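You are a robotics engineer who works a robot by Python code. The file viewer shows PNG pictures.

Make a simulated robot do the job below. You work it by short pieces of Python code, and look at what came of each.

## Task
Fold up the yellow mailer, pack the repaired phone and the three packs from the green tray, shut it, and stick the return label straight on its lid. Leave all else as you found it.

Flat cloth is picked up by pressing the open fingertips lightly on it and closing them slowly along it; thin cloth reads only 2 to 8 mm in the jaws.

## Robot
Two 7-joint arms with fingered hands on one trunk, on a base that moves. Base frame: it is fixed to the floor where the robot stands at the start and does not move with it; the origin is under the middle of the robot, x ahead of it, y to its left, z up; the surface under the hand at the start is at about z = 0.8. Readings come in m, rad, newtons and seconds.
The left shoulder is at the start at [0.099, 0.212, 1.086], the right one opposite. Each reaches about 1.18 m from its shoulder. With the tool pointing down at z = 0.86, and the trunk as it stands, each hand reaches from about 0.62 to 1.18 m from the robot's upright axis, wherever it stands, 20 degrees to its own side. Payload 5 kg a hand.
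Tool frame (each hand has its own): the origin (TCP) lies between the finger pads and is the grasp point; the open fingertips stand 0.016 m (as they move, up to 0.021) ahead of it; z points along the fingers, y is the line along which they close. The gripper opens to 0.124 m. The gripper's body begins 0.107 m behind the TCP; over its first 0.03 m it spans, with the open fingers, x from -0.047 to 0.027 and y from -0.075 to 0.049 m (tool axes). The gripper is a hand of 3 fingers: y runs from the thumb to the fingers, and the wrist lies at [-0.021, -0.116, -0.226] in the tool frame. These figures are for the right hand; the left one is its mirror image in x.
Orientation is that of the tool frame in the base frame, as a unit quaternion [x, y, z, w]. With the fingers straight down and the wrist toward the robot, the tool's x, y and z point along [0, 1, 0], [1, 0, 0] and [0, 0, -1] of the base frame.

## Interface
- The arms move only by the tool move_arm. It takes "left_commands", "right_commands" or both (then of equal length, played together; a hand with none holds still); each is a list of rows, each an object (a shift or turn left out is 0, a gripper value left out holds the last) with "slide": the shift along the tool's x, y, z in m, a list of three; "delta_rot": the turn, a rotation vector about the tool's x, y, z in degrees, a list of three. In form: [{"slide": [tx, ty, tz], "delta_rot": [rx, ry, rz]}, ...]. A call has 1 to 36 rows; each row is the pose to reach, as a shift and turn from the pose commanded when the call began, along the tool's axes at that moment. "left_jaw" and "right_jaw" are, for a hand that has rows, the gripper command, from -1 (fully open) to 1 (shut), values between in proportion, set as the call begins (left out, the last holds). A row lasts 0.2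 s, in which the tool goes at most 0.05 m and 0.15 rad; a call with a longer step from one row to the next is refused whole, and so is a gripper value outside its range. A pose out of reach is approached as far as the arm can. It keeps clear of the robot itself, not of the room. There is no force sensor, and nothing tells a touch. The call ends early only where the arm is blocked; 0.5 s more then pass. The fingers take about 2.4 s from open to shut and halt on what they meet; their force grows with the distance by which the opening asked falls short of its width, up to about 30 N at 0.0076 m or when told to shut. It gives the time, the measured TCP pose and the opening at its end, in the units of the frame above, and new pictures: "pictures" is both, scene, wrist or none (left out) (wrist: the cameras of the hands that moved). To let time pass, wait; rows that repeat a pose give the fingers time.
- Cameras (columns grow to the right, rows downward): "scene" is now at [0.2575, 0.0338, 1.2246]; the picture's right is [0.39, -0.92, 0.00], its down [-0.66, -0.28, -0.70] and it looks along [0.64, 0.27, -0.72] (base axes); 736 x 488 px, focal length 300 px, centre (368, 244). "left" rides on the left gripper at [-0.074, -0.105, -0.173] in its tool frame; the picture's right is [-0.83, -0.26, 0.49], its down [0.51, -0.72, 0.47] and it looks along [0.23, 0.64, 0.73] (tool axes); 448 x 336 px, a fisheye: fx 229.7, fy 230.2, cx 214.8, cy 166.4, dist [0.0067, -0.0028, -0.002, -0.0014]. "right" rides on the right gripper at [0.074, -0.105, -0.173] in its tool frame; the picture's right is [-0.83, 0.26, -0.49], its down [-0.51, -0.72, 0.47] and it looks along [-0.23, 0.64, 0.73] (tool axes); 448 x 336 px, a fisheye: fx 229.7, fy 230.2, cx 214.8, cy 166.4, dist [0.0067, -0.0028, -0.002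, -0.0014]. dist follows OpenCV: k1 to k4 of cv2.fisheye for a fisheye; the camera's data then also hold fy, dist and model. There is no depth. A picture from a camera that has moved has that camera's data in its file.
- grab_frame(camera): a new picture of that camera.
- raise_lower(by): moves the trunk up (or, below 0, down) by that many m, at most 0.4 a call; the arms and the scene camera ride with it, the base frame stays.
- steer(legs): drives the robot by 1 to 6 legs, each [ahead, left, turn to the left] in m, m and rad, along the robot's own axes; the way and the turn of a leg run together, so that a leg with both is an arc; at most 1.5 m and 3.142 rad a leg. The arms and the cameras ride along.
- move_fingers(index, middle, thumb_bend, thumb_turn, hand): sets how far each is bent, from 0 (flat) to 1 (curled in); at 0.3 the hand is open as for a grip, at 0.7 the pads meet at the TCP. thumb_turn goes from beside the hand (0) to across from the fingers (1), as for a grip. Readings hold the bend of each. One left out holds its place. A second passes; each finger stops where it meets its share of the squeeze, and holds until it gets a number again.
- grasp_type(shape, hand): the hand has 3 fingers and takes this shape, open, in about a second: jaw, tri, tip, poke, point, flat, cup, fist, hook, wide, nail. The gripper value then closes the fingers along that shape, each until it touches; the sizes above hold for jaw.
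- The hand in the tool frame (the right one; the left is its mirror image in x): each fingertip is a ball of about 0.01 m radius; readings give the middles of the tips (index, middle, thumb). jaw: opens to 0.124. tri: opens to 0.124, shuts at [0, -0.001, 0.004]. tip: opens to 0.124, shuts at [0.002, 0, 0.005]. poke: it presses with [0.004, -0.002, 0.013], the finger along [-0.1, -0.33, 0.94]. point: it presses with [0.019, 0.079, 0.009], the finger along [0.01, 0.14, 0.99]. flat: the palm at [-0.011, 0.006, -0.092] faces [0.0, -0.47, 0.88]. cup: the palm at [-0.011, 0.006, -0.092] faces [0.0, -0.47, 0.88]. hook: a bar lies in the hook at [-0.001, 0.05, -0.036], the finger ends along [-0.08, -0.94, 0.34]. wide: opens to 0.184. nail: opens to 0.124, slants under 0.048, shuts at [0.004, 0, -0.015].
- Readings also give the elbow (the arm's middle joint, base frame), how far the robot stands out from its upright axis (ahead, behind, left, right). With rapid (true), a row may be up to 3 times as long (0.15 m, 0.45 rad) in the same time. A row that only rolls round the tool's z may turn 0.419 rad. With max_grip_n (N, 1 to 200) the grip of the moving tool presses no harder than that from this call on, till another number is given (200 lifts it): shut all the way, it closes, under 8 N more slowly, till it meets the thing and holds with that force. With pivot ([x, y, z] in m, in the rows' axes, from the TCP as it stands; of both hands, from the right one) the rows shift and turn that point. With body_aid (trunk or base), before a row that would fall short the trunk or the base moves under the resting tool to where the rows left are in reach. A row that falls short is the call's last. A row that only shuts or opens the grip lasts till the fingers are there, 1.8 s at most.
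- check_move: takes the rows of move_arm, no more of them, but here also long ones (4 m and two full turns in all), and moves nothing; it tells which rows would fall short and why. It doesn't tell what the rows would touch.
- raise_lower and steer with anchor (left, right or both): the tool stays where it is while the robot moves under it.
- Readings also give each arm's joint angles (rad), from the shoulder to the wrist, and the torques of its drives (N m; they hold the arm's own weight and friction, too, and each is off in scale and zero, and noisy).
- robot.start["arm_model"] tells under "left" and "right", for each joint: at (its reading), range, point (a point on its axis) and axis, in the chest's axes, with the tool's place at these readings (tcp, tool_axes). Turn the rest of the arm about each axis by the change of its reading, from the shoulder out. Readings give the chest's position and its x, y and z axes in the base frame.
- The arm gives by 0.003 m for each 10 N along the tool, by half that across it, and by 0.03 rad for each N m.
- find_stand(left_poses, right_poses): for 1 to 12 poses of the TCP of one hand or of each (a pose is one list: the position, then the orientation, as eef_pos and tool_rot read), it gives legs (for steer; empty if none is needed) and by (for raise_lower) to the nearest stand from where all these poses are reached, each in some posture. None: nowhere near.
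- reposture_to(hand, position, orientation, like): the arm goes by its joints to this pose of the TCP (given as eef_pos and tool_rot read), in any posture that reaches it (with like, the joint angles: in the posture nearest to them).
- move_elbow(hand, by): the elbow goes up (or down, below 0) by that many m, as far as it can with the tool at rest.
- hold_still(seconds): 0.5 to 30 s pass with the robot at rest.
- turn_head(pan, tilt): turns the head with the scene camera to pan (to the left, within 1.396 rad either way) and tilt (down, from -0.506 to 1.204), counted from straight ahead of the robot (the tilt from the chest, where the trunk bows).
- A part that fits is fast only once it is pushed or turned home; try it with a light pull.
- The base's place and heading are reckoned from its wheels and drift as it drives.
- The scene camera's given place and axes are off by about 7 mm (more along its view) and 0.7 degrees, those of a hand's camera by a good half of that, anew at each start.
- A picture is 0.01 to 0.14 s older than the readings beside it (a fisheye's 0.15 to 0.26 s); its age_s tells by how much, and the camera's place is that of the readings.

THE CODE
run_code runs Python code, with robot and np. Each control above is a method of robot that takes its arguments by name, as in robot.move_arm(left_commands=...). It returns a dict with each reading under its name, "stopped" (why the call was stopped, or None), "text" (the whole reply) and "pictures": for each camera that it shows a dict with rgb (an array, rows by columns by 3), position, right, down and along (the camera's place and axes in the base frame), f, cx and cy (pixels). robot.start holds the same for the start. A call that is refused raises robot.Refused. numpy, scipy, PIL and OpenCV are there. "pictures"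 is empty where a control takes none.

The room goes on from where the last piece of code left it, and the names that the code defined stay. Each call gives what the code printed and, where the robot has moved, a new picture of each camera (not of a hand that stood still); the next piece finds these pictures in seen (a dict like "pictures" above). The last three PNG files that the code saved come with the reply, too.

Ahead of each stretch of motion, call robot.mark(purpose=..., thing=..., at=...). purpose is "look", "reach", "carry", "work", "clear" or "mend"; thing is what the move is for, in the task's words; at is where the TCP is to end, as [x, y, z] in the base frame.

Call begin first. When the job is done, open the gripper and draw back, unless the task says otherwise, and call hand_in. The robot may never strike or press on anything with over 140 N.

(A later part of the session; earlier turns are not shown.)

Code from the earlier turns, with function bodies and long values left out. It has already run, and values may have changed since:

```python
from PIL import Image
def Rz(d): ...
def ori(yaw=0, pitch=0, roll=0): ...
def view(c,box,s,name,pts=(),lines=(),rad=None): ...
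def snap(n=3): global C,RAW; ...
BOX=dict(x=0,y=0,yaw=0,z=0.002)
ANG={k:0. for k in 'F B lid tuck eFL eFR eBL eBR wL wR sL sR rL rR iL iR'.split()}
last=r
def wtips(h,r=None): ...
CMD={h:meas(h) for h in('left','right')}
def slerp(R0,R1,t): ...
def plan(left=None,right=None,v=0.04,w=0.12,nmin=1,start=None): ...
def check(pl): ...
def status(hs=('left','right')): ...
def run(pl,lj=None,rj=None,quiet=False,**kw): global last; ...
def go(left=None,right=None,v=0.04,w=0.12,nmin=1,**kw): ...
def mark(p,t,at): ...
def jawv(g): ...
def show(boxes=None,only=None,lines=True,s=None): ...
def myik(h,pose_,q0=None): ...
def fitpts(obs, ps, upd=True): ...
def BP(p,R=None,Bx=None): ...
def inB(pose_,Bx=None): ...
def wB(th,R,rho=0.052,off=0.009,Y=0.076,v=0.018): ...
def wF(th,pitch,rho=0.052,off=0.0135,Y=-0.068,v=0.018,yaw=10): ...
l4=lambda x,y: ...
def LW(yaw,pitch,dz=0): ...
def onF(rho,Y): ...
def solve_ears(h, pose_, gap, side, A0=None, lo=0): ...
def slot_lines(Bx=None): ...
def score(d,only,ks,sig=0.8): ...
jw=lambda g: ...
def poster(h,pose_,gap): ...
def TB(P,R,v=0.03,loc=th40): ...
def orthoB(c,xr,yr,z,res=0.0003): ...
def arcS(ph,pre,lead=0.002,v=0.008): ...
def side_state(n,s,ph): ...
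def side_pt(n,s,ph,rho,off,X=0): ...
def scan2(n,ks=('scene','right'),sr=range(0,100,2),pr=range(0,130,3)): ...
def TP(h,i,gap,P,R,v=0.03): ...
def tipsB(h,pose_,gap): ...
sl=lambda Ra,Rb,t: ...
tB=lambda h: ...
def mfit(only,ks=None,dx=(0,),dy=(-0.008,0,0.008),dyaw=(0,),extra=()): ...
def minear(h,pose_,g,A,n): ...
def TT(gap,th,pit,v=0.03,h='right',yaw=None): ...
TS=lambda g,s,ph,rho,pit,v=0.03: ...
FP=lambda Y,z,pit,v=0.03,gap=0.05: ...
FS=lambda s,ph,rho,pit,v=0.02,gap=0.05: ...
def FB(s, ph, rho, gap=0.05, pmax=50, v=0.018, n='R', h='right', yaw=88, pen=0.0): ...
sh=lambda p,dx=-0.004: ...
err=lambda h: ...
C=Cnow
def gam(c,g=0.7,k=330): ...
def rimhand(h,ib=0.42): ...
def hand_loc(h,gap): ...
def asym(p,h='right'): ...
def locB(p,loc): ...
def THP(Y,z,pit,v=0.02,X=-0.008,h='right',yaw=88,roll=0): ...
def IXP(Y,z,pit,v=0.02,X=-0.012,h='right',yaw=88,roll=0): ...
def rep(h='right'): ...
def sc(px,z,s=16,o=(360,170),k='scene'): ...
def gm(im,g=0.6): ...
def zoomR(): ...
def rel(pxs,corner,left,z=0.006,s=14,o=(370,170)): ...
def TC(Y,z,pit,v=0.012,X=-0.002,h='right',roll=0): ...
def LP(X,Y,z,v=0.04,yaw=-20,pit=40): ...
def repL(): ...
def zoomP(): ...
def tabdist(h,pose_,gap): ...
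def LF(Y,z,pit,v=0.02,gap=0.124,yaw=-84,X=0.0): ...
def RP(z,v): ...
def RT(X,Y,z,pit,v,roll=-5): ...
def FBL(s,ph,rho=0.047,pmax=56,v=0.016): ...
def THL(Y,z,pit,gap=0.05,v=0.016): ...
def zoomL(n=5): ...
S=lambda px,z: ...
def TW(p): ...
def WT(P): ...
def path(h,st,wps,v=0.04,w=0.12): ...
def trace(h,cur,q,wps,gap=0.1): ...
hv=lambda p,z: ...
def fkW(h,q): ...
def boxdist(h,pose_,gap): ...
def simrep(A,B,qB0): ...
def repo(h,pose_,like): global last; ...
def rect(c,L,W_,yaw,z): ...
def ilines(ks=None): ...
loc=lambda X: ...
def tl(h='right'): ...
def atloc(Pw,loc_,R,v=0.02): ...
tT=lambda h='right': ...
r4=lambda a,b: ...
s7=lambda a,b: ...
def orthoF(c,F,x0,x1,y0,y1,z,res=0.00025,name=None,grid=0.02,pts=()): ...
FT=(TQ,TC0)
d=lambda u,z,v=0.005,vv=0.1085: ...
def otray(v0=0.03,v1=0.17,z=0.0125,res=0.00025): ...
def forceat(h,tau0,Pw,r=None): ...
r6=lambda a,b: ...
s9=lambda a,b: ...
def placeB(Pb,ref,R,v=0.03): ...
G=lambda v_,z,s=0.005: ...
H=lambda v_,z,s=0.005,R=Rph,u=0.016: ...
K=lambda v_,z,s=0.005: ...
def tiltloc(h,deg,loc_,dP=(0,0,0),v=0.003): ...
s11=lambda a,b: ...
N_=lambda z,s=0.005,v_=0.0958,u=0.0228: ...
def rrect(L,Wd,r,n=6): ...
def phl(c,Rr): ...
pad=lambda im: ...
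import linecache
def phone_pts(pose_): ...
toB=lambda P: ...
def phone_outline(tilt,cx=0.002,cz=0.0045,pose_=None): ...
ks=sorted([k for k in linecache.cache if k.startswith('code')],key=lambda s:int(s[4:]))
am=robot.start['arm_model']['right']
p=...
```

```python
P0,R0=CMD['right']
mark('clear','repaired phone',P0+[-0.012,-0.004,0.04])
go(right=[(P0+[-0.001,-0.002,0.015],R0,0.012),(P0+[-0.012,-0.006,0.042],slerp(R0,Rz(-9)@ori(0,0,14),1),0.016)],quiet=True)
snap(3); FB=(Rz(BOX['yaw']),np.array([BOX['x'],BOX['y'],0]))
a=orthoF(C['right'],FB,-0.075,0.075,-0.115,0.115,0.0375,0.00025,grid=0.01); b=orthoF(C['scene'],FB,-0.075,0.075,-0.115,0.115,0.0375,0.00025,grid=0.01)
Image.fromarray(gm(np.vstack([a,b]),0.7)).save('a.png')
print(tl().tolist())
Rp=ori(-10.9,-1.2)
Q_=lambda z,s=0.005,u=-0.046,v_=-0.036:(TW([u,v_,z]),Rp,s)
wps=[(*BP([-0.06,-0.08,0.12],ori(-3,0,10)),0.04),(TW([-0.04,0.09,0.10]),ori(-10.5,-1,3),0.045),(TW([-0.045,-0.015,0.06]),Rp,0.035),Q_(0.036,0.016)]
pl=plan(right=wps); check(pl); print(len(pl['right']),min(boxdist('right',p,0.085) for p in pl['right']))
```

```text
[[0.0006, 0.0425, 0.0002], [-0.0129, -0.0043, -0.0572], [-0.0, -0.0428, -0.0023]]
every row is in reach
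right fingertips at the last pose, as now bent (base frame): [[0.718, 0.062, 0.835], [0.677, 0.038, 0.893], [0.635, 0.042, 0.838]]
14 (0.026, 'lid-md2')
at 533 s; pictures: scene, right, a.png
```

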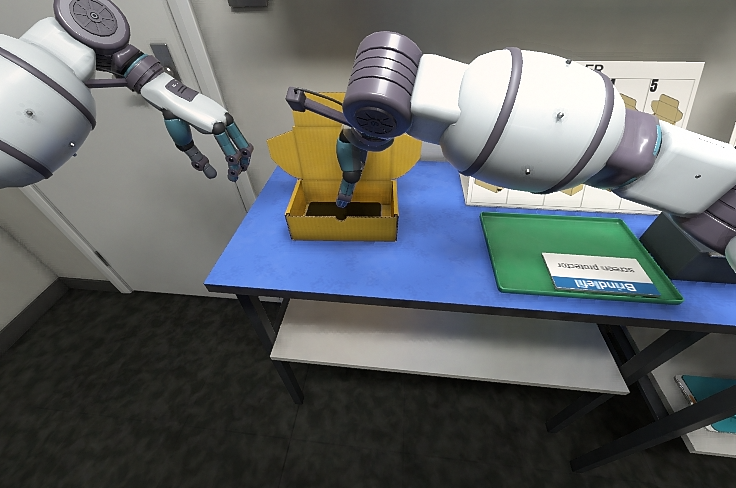

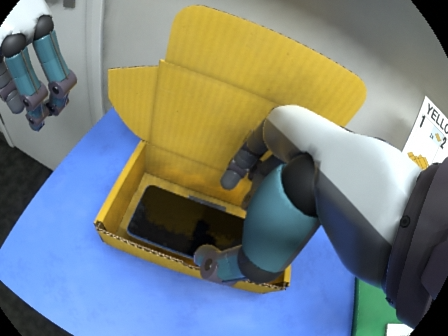

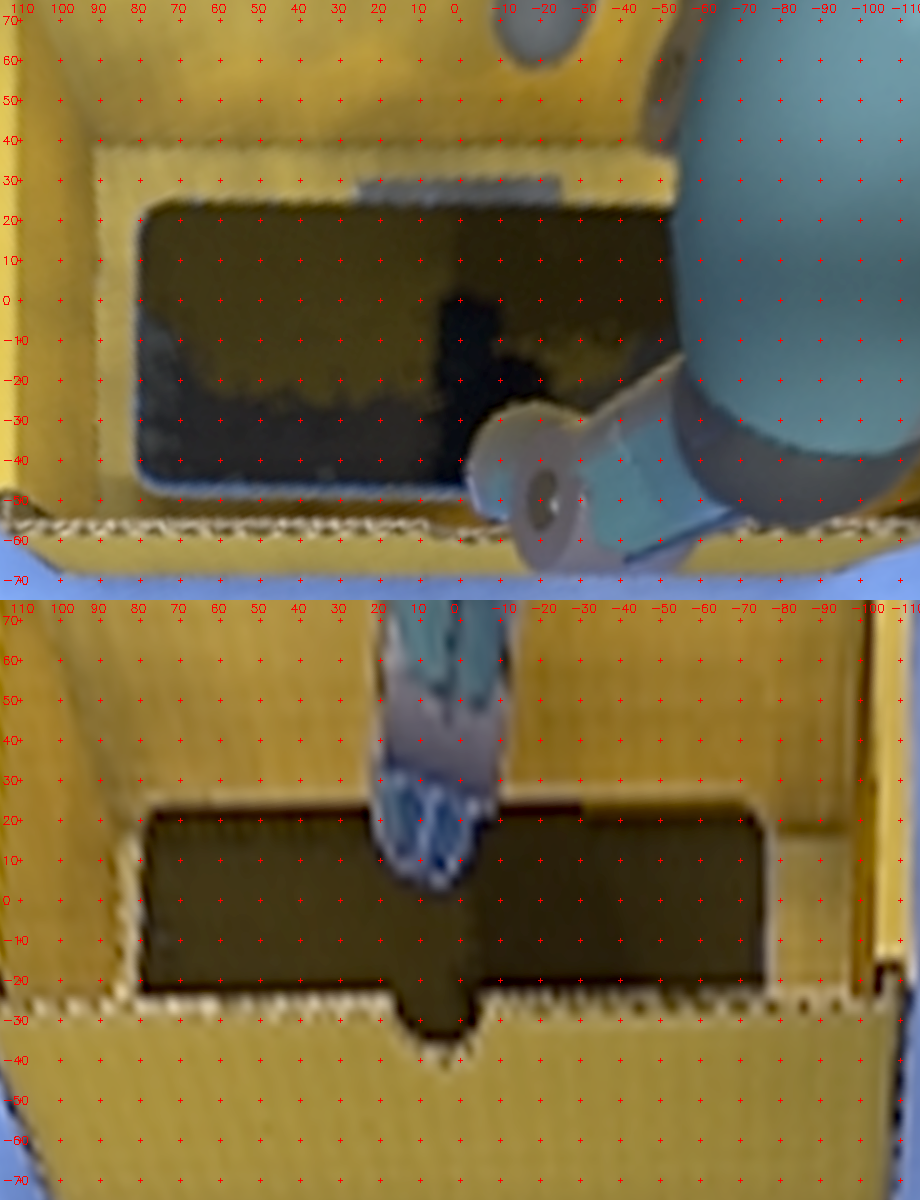

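```python
mark('reach','screen protector pack',Q_(0.014)[0])
run(pl,rj=jawv(0.078),quiet=True); status(['right']); print(tl().tolist(),tT())
snap(5)
a=orthoF(C['right'],FT,-0.125,0.03,-0.13,0.07,0.0095,0.0002,grid=0.01,pts=wtips('right')); b=orthoF(C['scene'],FT,-0.125,0.03,-0.13,0.07,0.0095,0.0002,grid=0.01,pts=wtips('right'))
Image.fromarray(gm(np.hstack([a,b]),0.8)).save('a.png')
view(C['scene'],(520,200,700,320),9,'b.png',pts=wtips('right')); view(C['right'],(110,130,290,300),6,'c.png',pts=wtips('right'))
```

```text
right tcp [-0.1617 -0.4489  0.0364] err mm [2.  3.  0.4] rot err deg [ 0.2 -0.3 -0. ] gap 0.0776 bend [0.45, 0.93, 0.45, 1.0]
   tips [[-0.1145, -0.4574, 0.0303], [-0.1674, -0.4612, 0.0936], [-0.2113, -0.4393, 0.0331]] q [ 1.82  1.65 -1.26  2.31  1.02 -1.12  1.02] tau [15.81, 12.71, 16.58, 0.64, -0.79, 0.67, 0.04] elbow [-0.64 -0.7   0.3 ]
[[0.0006, 0.048, 0.0053], [-0.0129, -0.0043, -0.0572], [-0.0, -0.0505, 0.0041]] [[0.0033, -0.0327, 0.0303], [-0.0481, -0.0458, 0.0936], [-0.0951, -0.0321, 0.0331]]
at 536 s; pictures: scene, right, a.png, b.png, c.png
```

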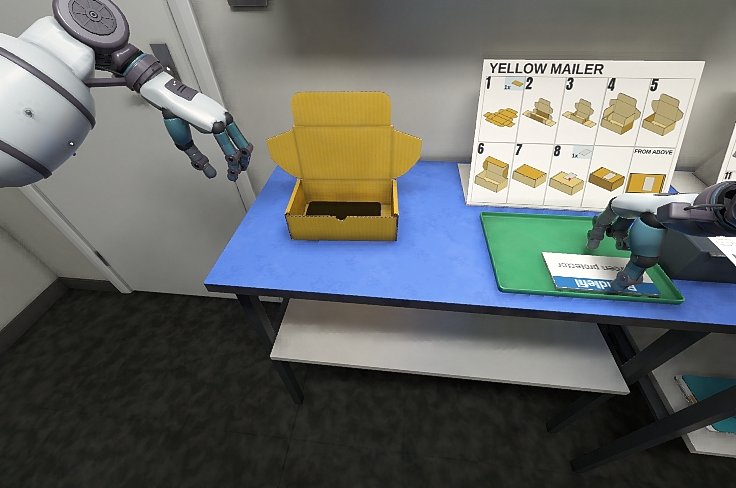

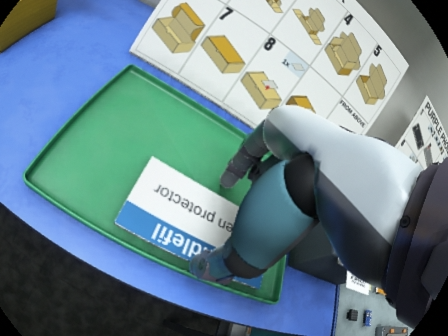

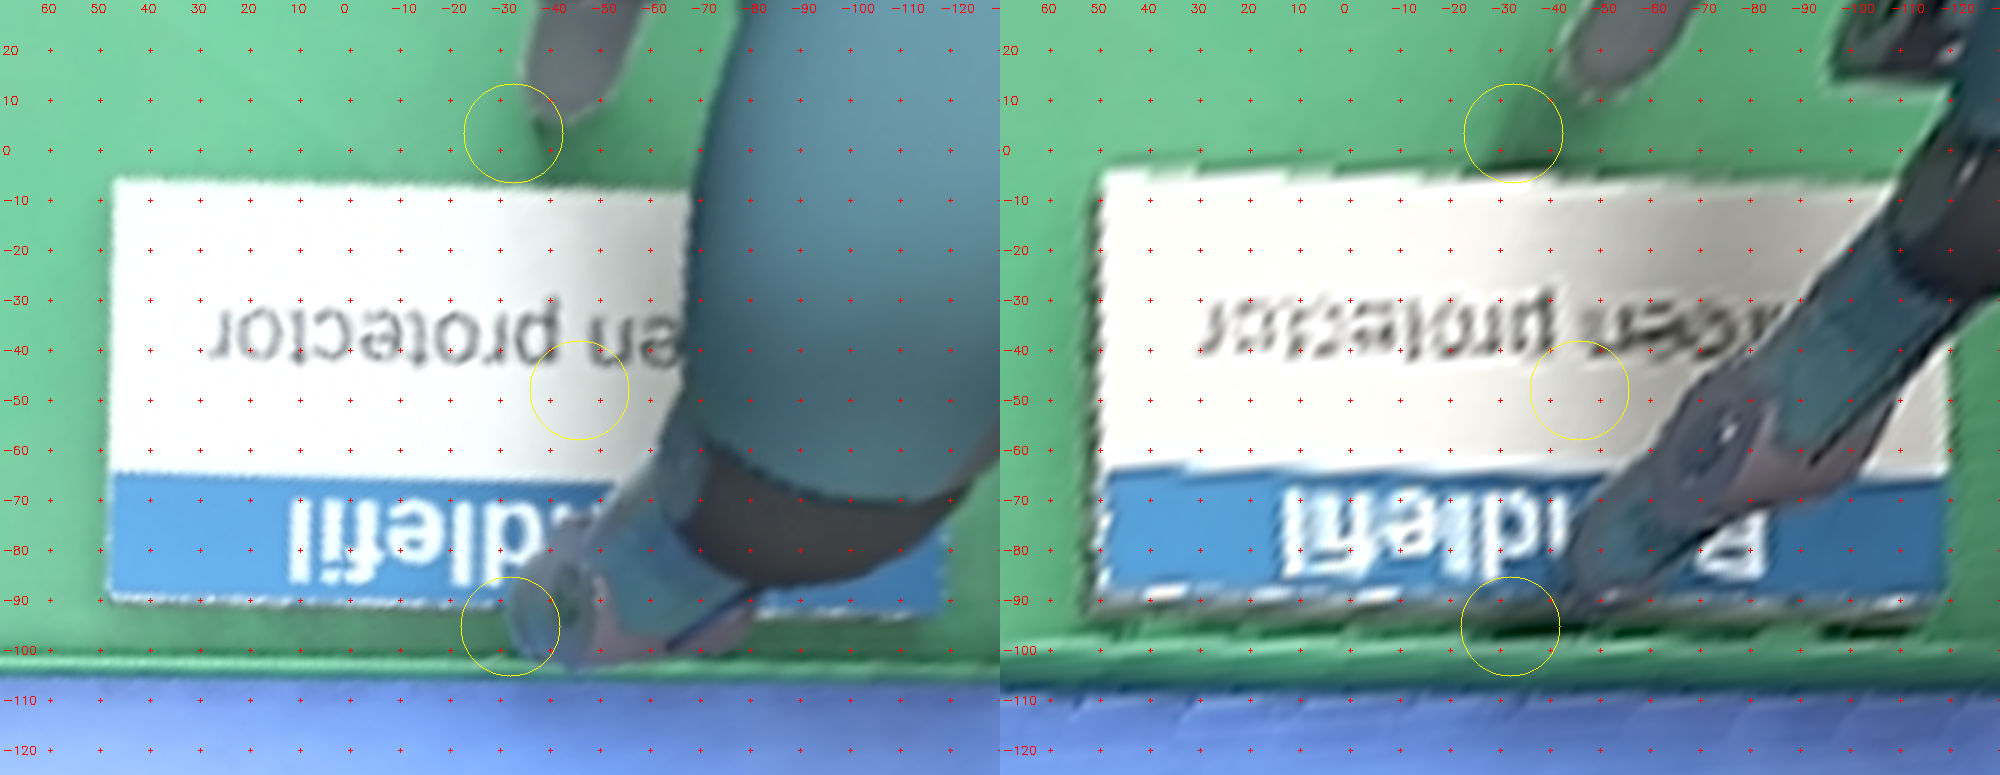

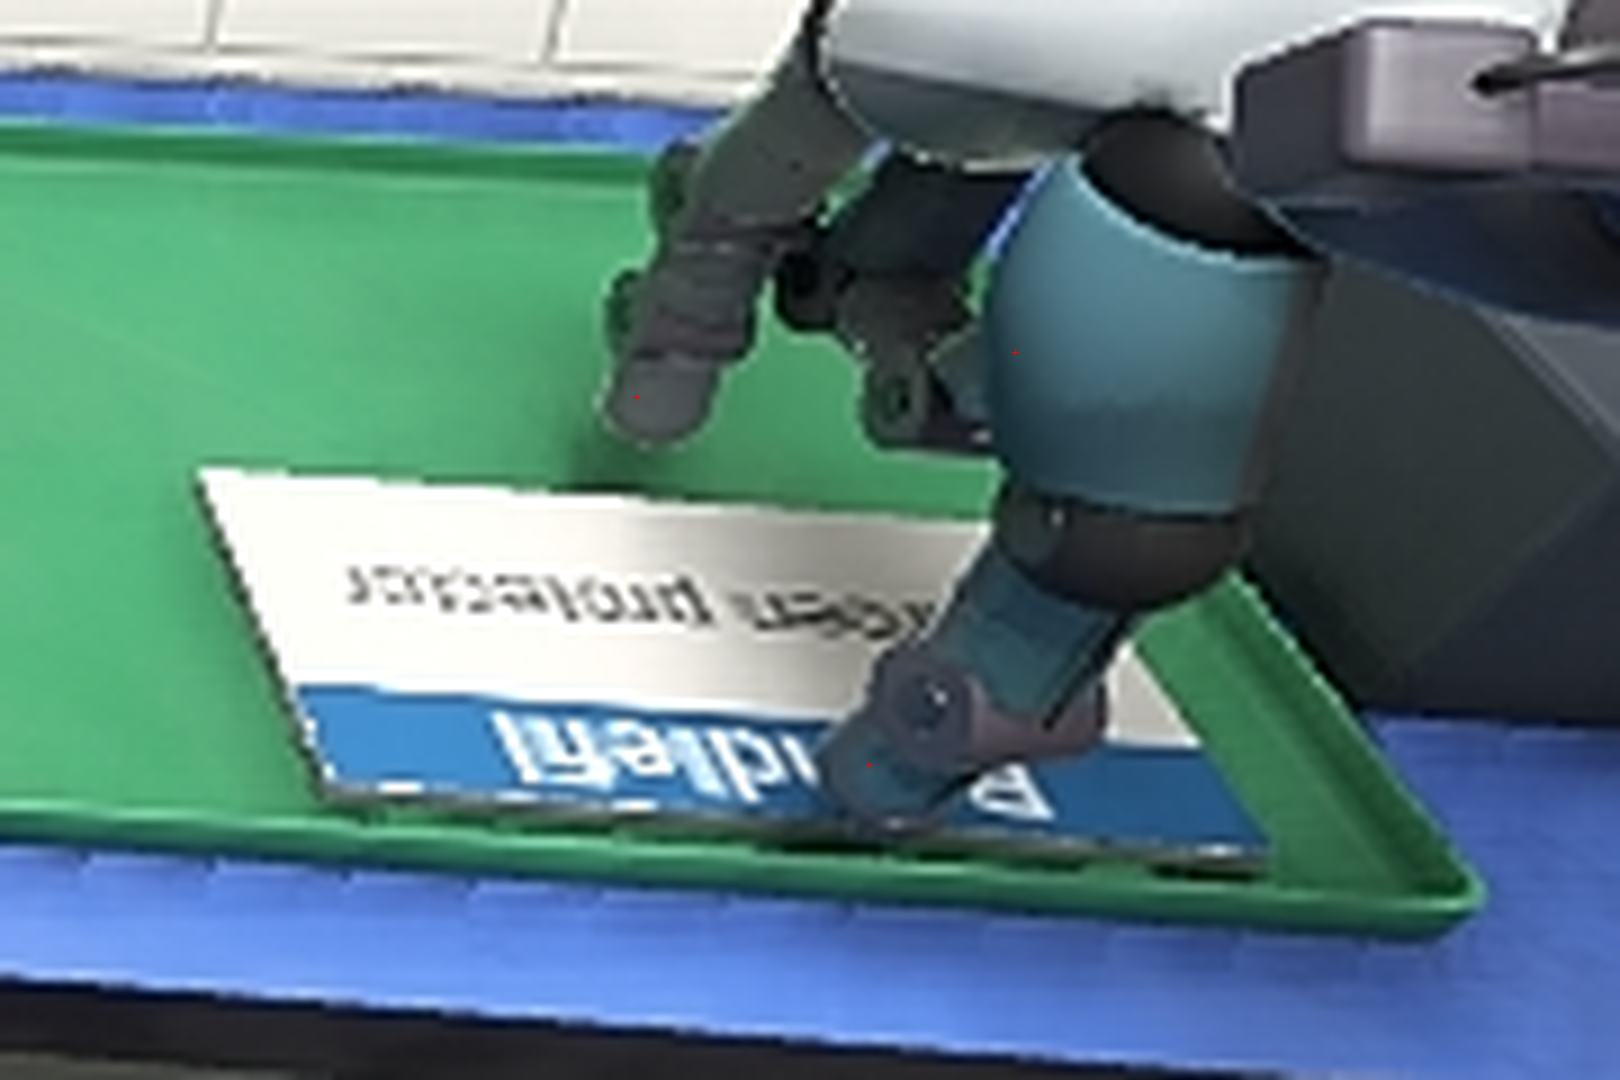

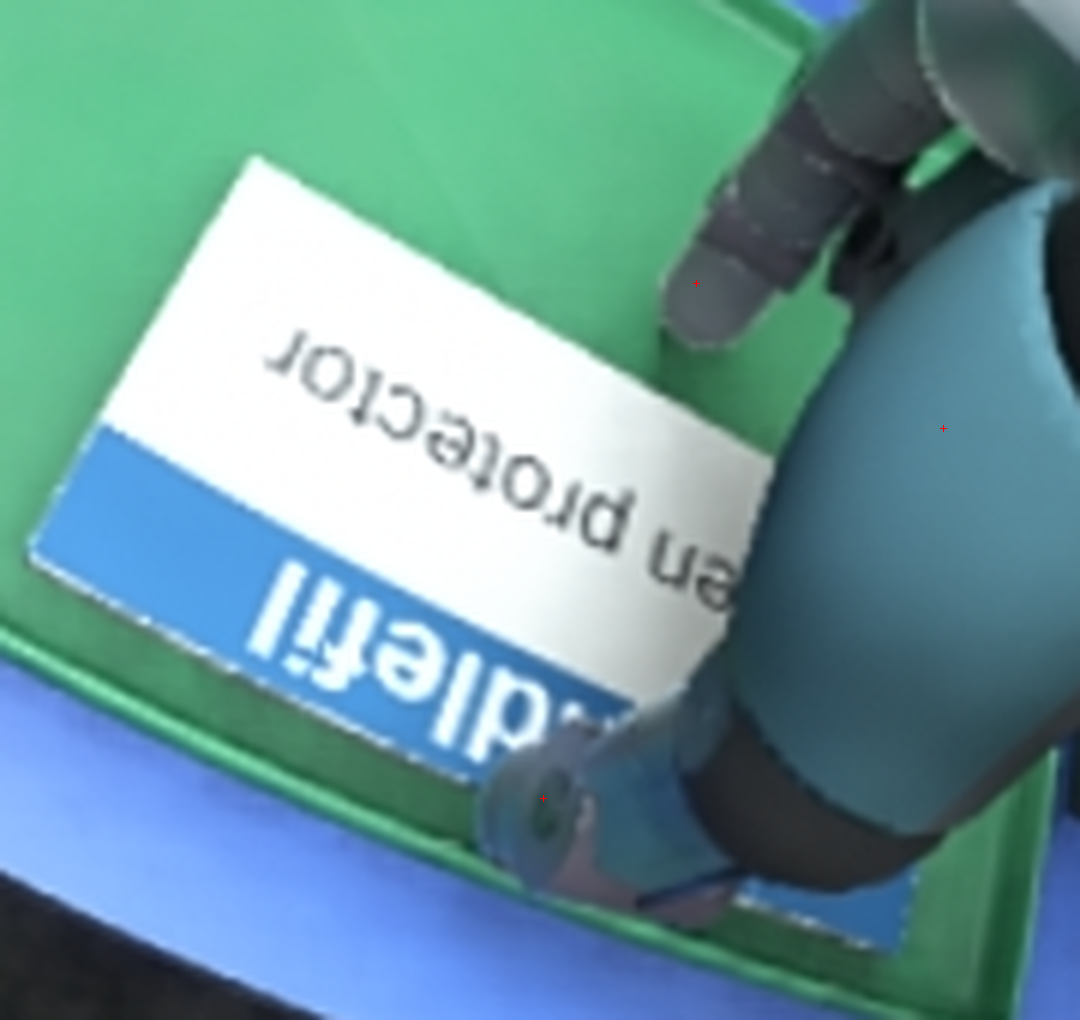

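```python
Rp=ori(-10.9,0)
Q_=lambda z,s=0.005,u=-0.0472,v_=-0.0355:(TW([u,v_,z]),Rp,s)
go(right=[Q_(0.027,0.004)],rj=jawv(0.072),quiet=True,nmin=3); print(tl().tolist(),tT(),last['right_finger_gap'],(err('right')*1000).round(1))
snap(5)
a=orthoF(C['right'],FT,-0.125,0.03,-0.13,0.07,0.0095,0.0002,grid=0.01,pts=wtips('right')); b=orthoF(C['scene'],FT,-0.125,0.03,-0.13,0.07,0.0095,0.0002,grid=0.01,pts=wtips('right'))
Image.fromarray(gm(np.hstack([a,b]),0.8)).save('a.png')
view(C['scene'],(565,225,665,305),15,'b.png',pts=wtips('right'),rad=0.0103); view(C['right'],(160,150,270,295),8,'c.png',pts=wtips('right'),rad=0.0103)
```

```text
[[0.0004, 0.0447, 0.0046], [-0.0129, -0.0043, -0.0572], [-0.0001, -0.047, 0.0036]] [[-0.0013, -0.0345, 0.0228], [-0.0502, -0.0474, 0.0848], [-0.093, -0.0338, 0.0242]] 0.0722 [1.4 0.9 0.6]
at 537 s; pictures: scene, right, a.png, b.png, c.png
```

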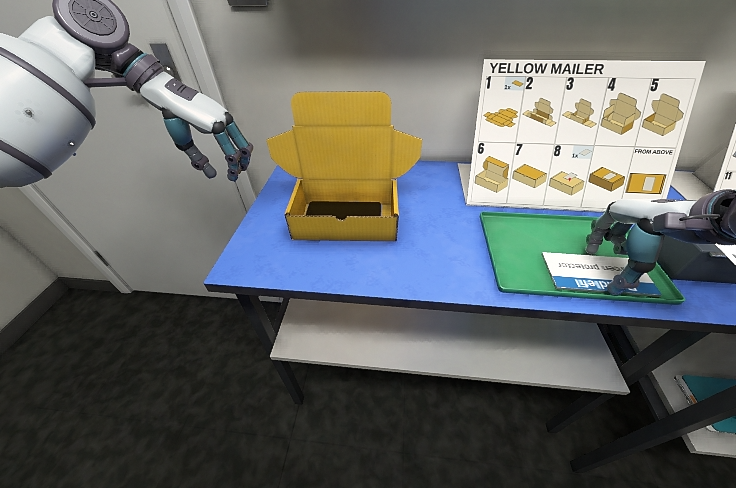

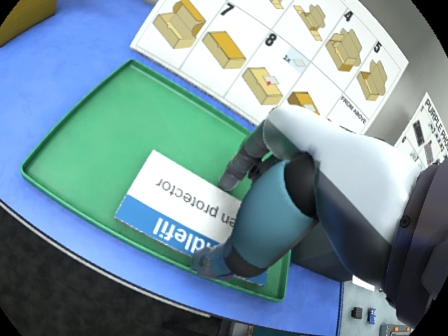

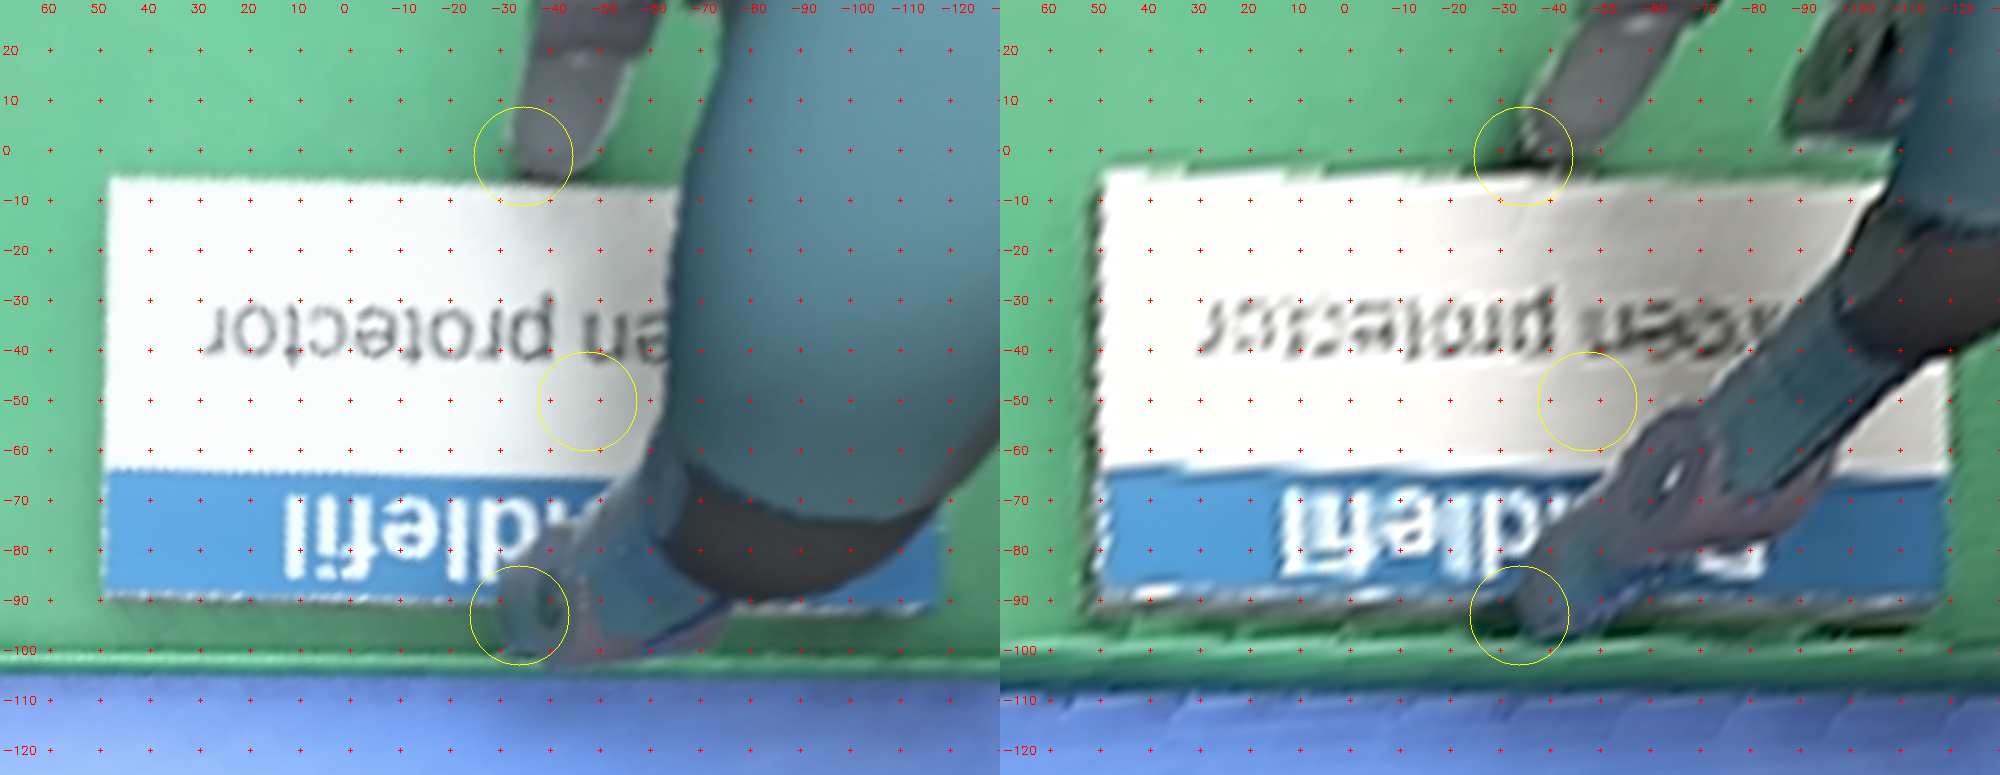

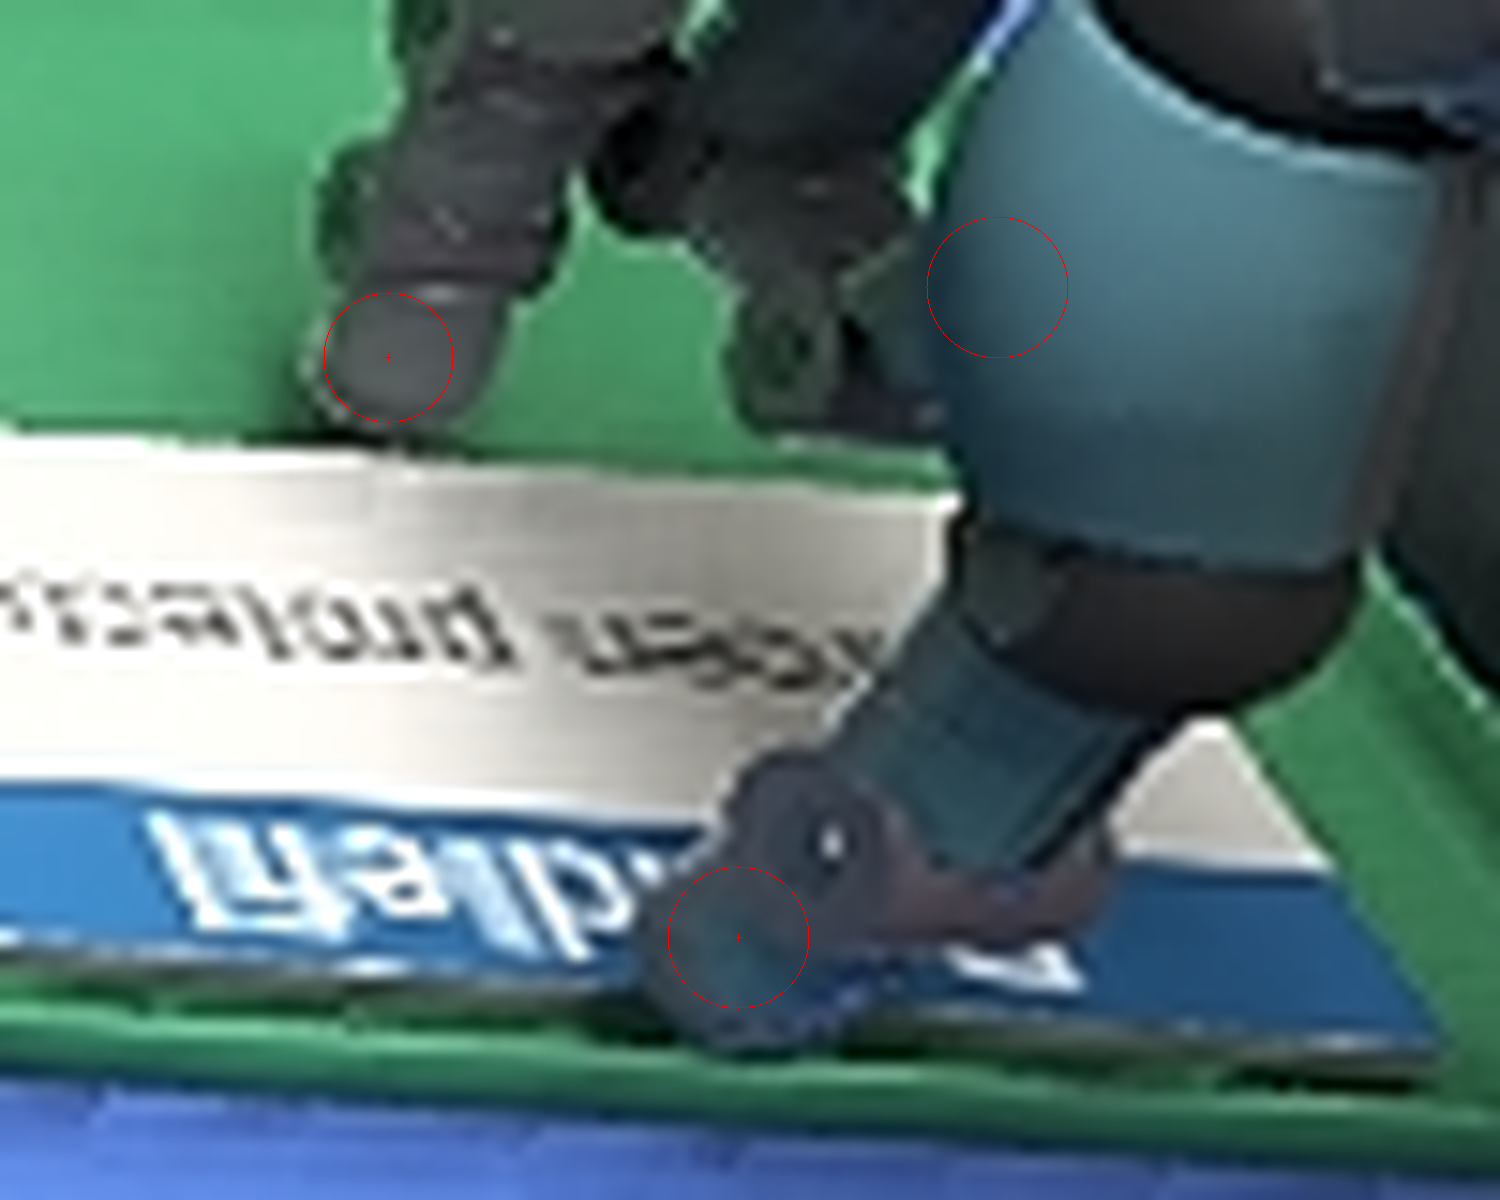

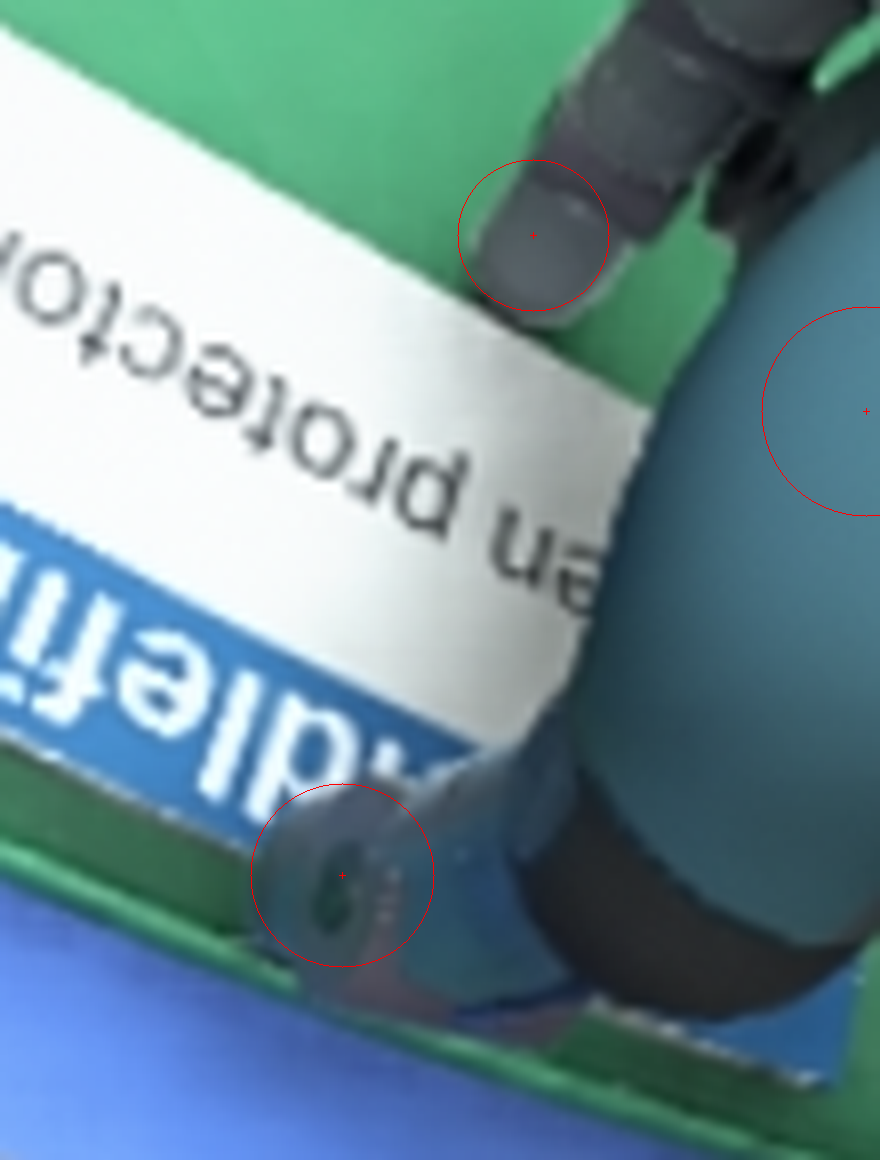

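```python
go(right=[Q_(0.0188,0.003)],rj=jawv(0.0688),quiet=True); print(tl().tolist(),tT(),last['right_finger_gap'],(err('right')*1000).round(1))
go(right=[Q_(0.0128,0.004,u=-0.046)],rj=jawv(0.0655),quiet=True,nmin=2); print(tl().tolist(),tT(),last['right_finger_gap'],(err('right')*1000).round(1))
snap(4)
view(C['scene'],(565,225,665,305),15,'b.png',pts=wtips('right'),rad=0.0103); view(C['right'],(160,150,270,295),8,'c.png',pts=wtips('right'),rad=0.0103)
```

```text
[[0.0001, 0.0396, 0.0044], [-0.0133, -0.004, -0.0637], [0.0001, -0.04, 0.0025]] [[-0.0074, -0.0336, 0.0186], [-0.0511, -0.0468, 0.0867], [-0.087, -0.0329, 0.0205]] 0.0712 [0.6 2.1 4.2]
[[0.0001, 0.0396, 0.0044], [-0.0129, -0.0023, -0.0711], [0.0001, -0.04, 0.0025]] [[-0.0068, -0.0334, 0.0182], [-0.0488, -0.0462, 0.0937], [-0.0864, -0.0326, 0.0201]] 0.0711 [0.  2.4 9.8]
at 539 s; pictures: scene, right, b.png, c.png
```

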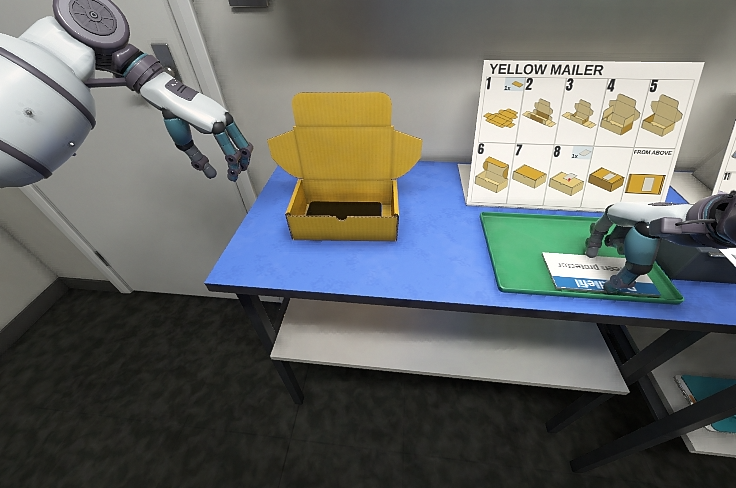

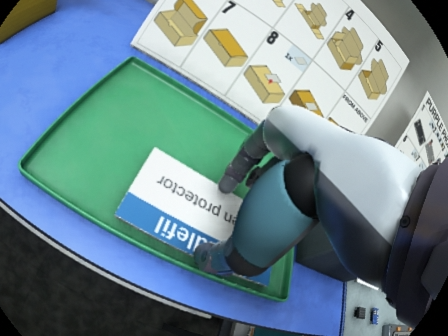

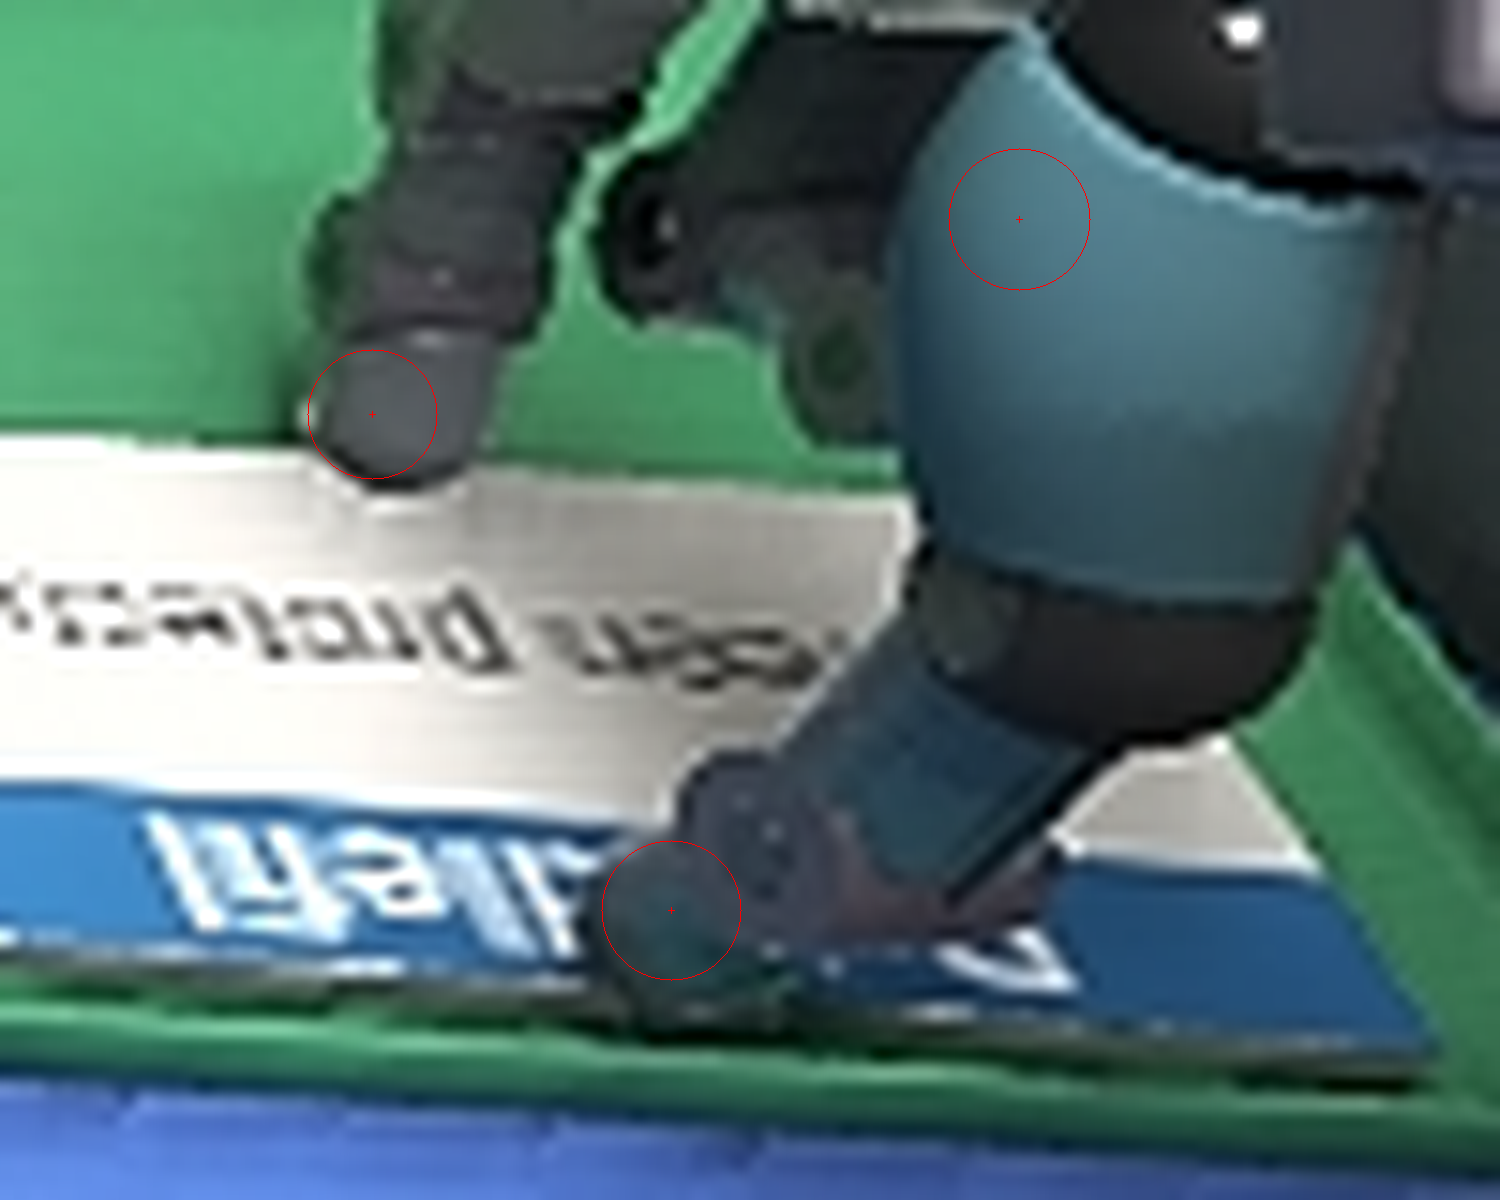

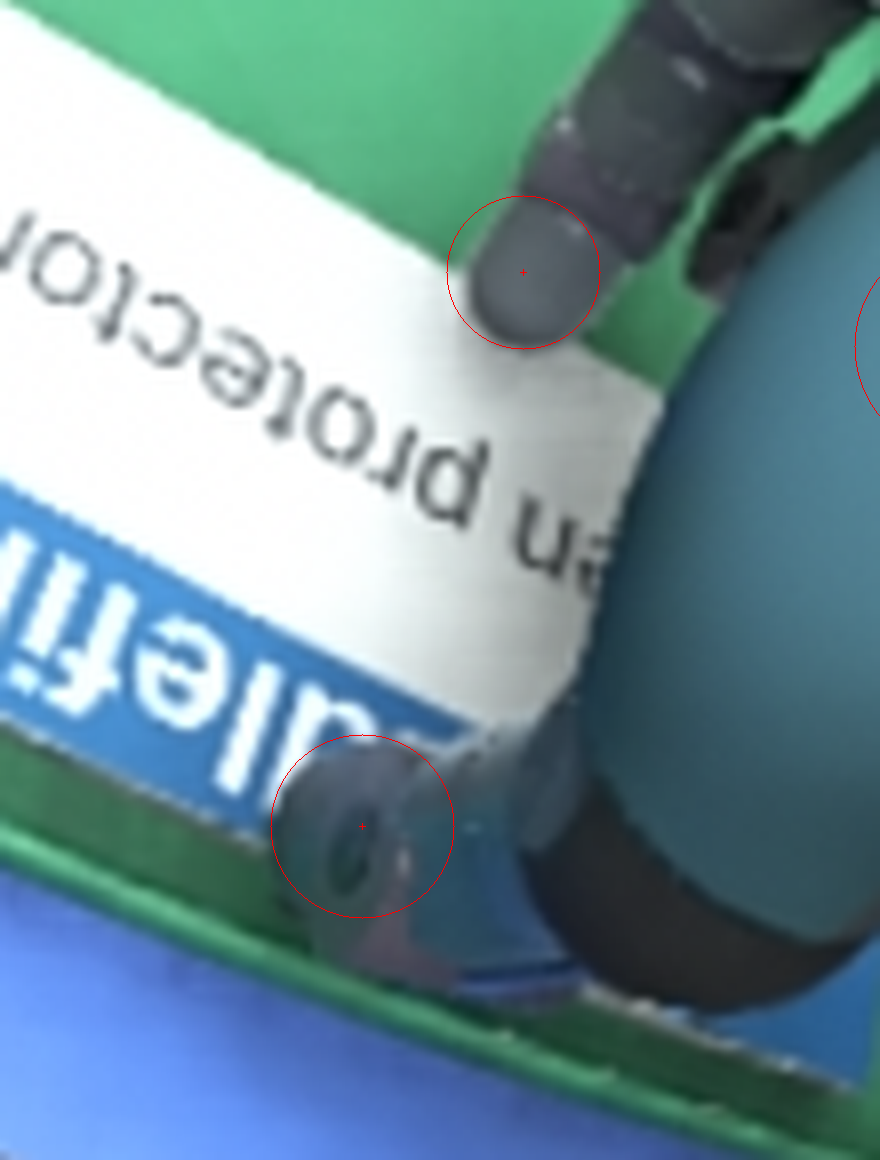

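```python
go(right=[Q_(0.0155,0.004,u=-0.046)],rj=1,max_grip_n=15,quiet=True,nmin=4); print(tl().tolist(),tT(),last['right_finger_gap'],(err('right')*1000).round(1),last['right_bend'])
snap(4)
view(C['scene'],(565,225,665,305),15,'b.png',pts=wtips('right'),rad=0.0103); view(C['right'],(160,150,270,295),8,'c.png',pts=wtips('right'),rad=0.0103)
```

```text
[[0.0006, 0.0388, 0.0041], [-0.0129, -0.0023, -0.0711], [0.0001, -0.04, 0.0025]] [[-0.0078, -0.0333, 0.0184], [-0.0491, -0.0465, 0.0936], [-0.0866, -0.0329, 0.02]] 0.0708 [-0.2  2.1  7. ] [0.51, 1.0, 0.5, 1.0]
at 540 s; pictures: scene, b.png, c.png
```

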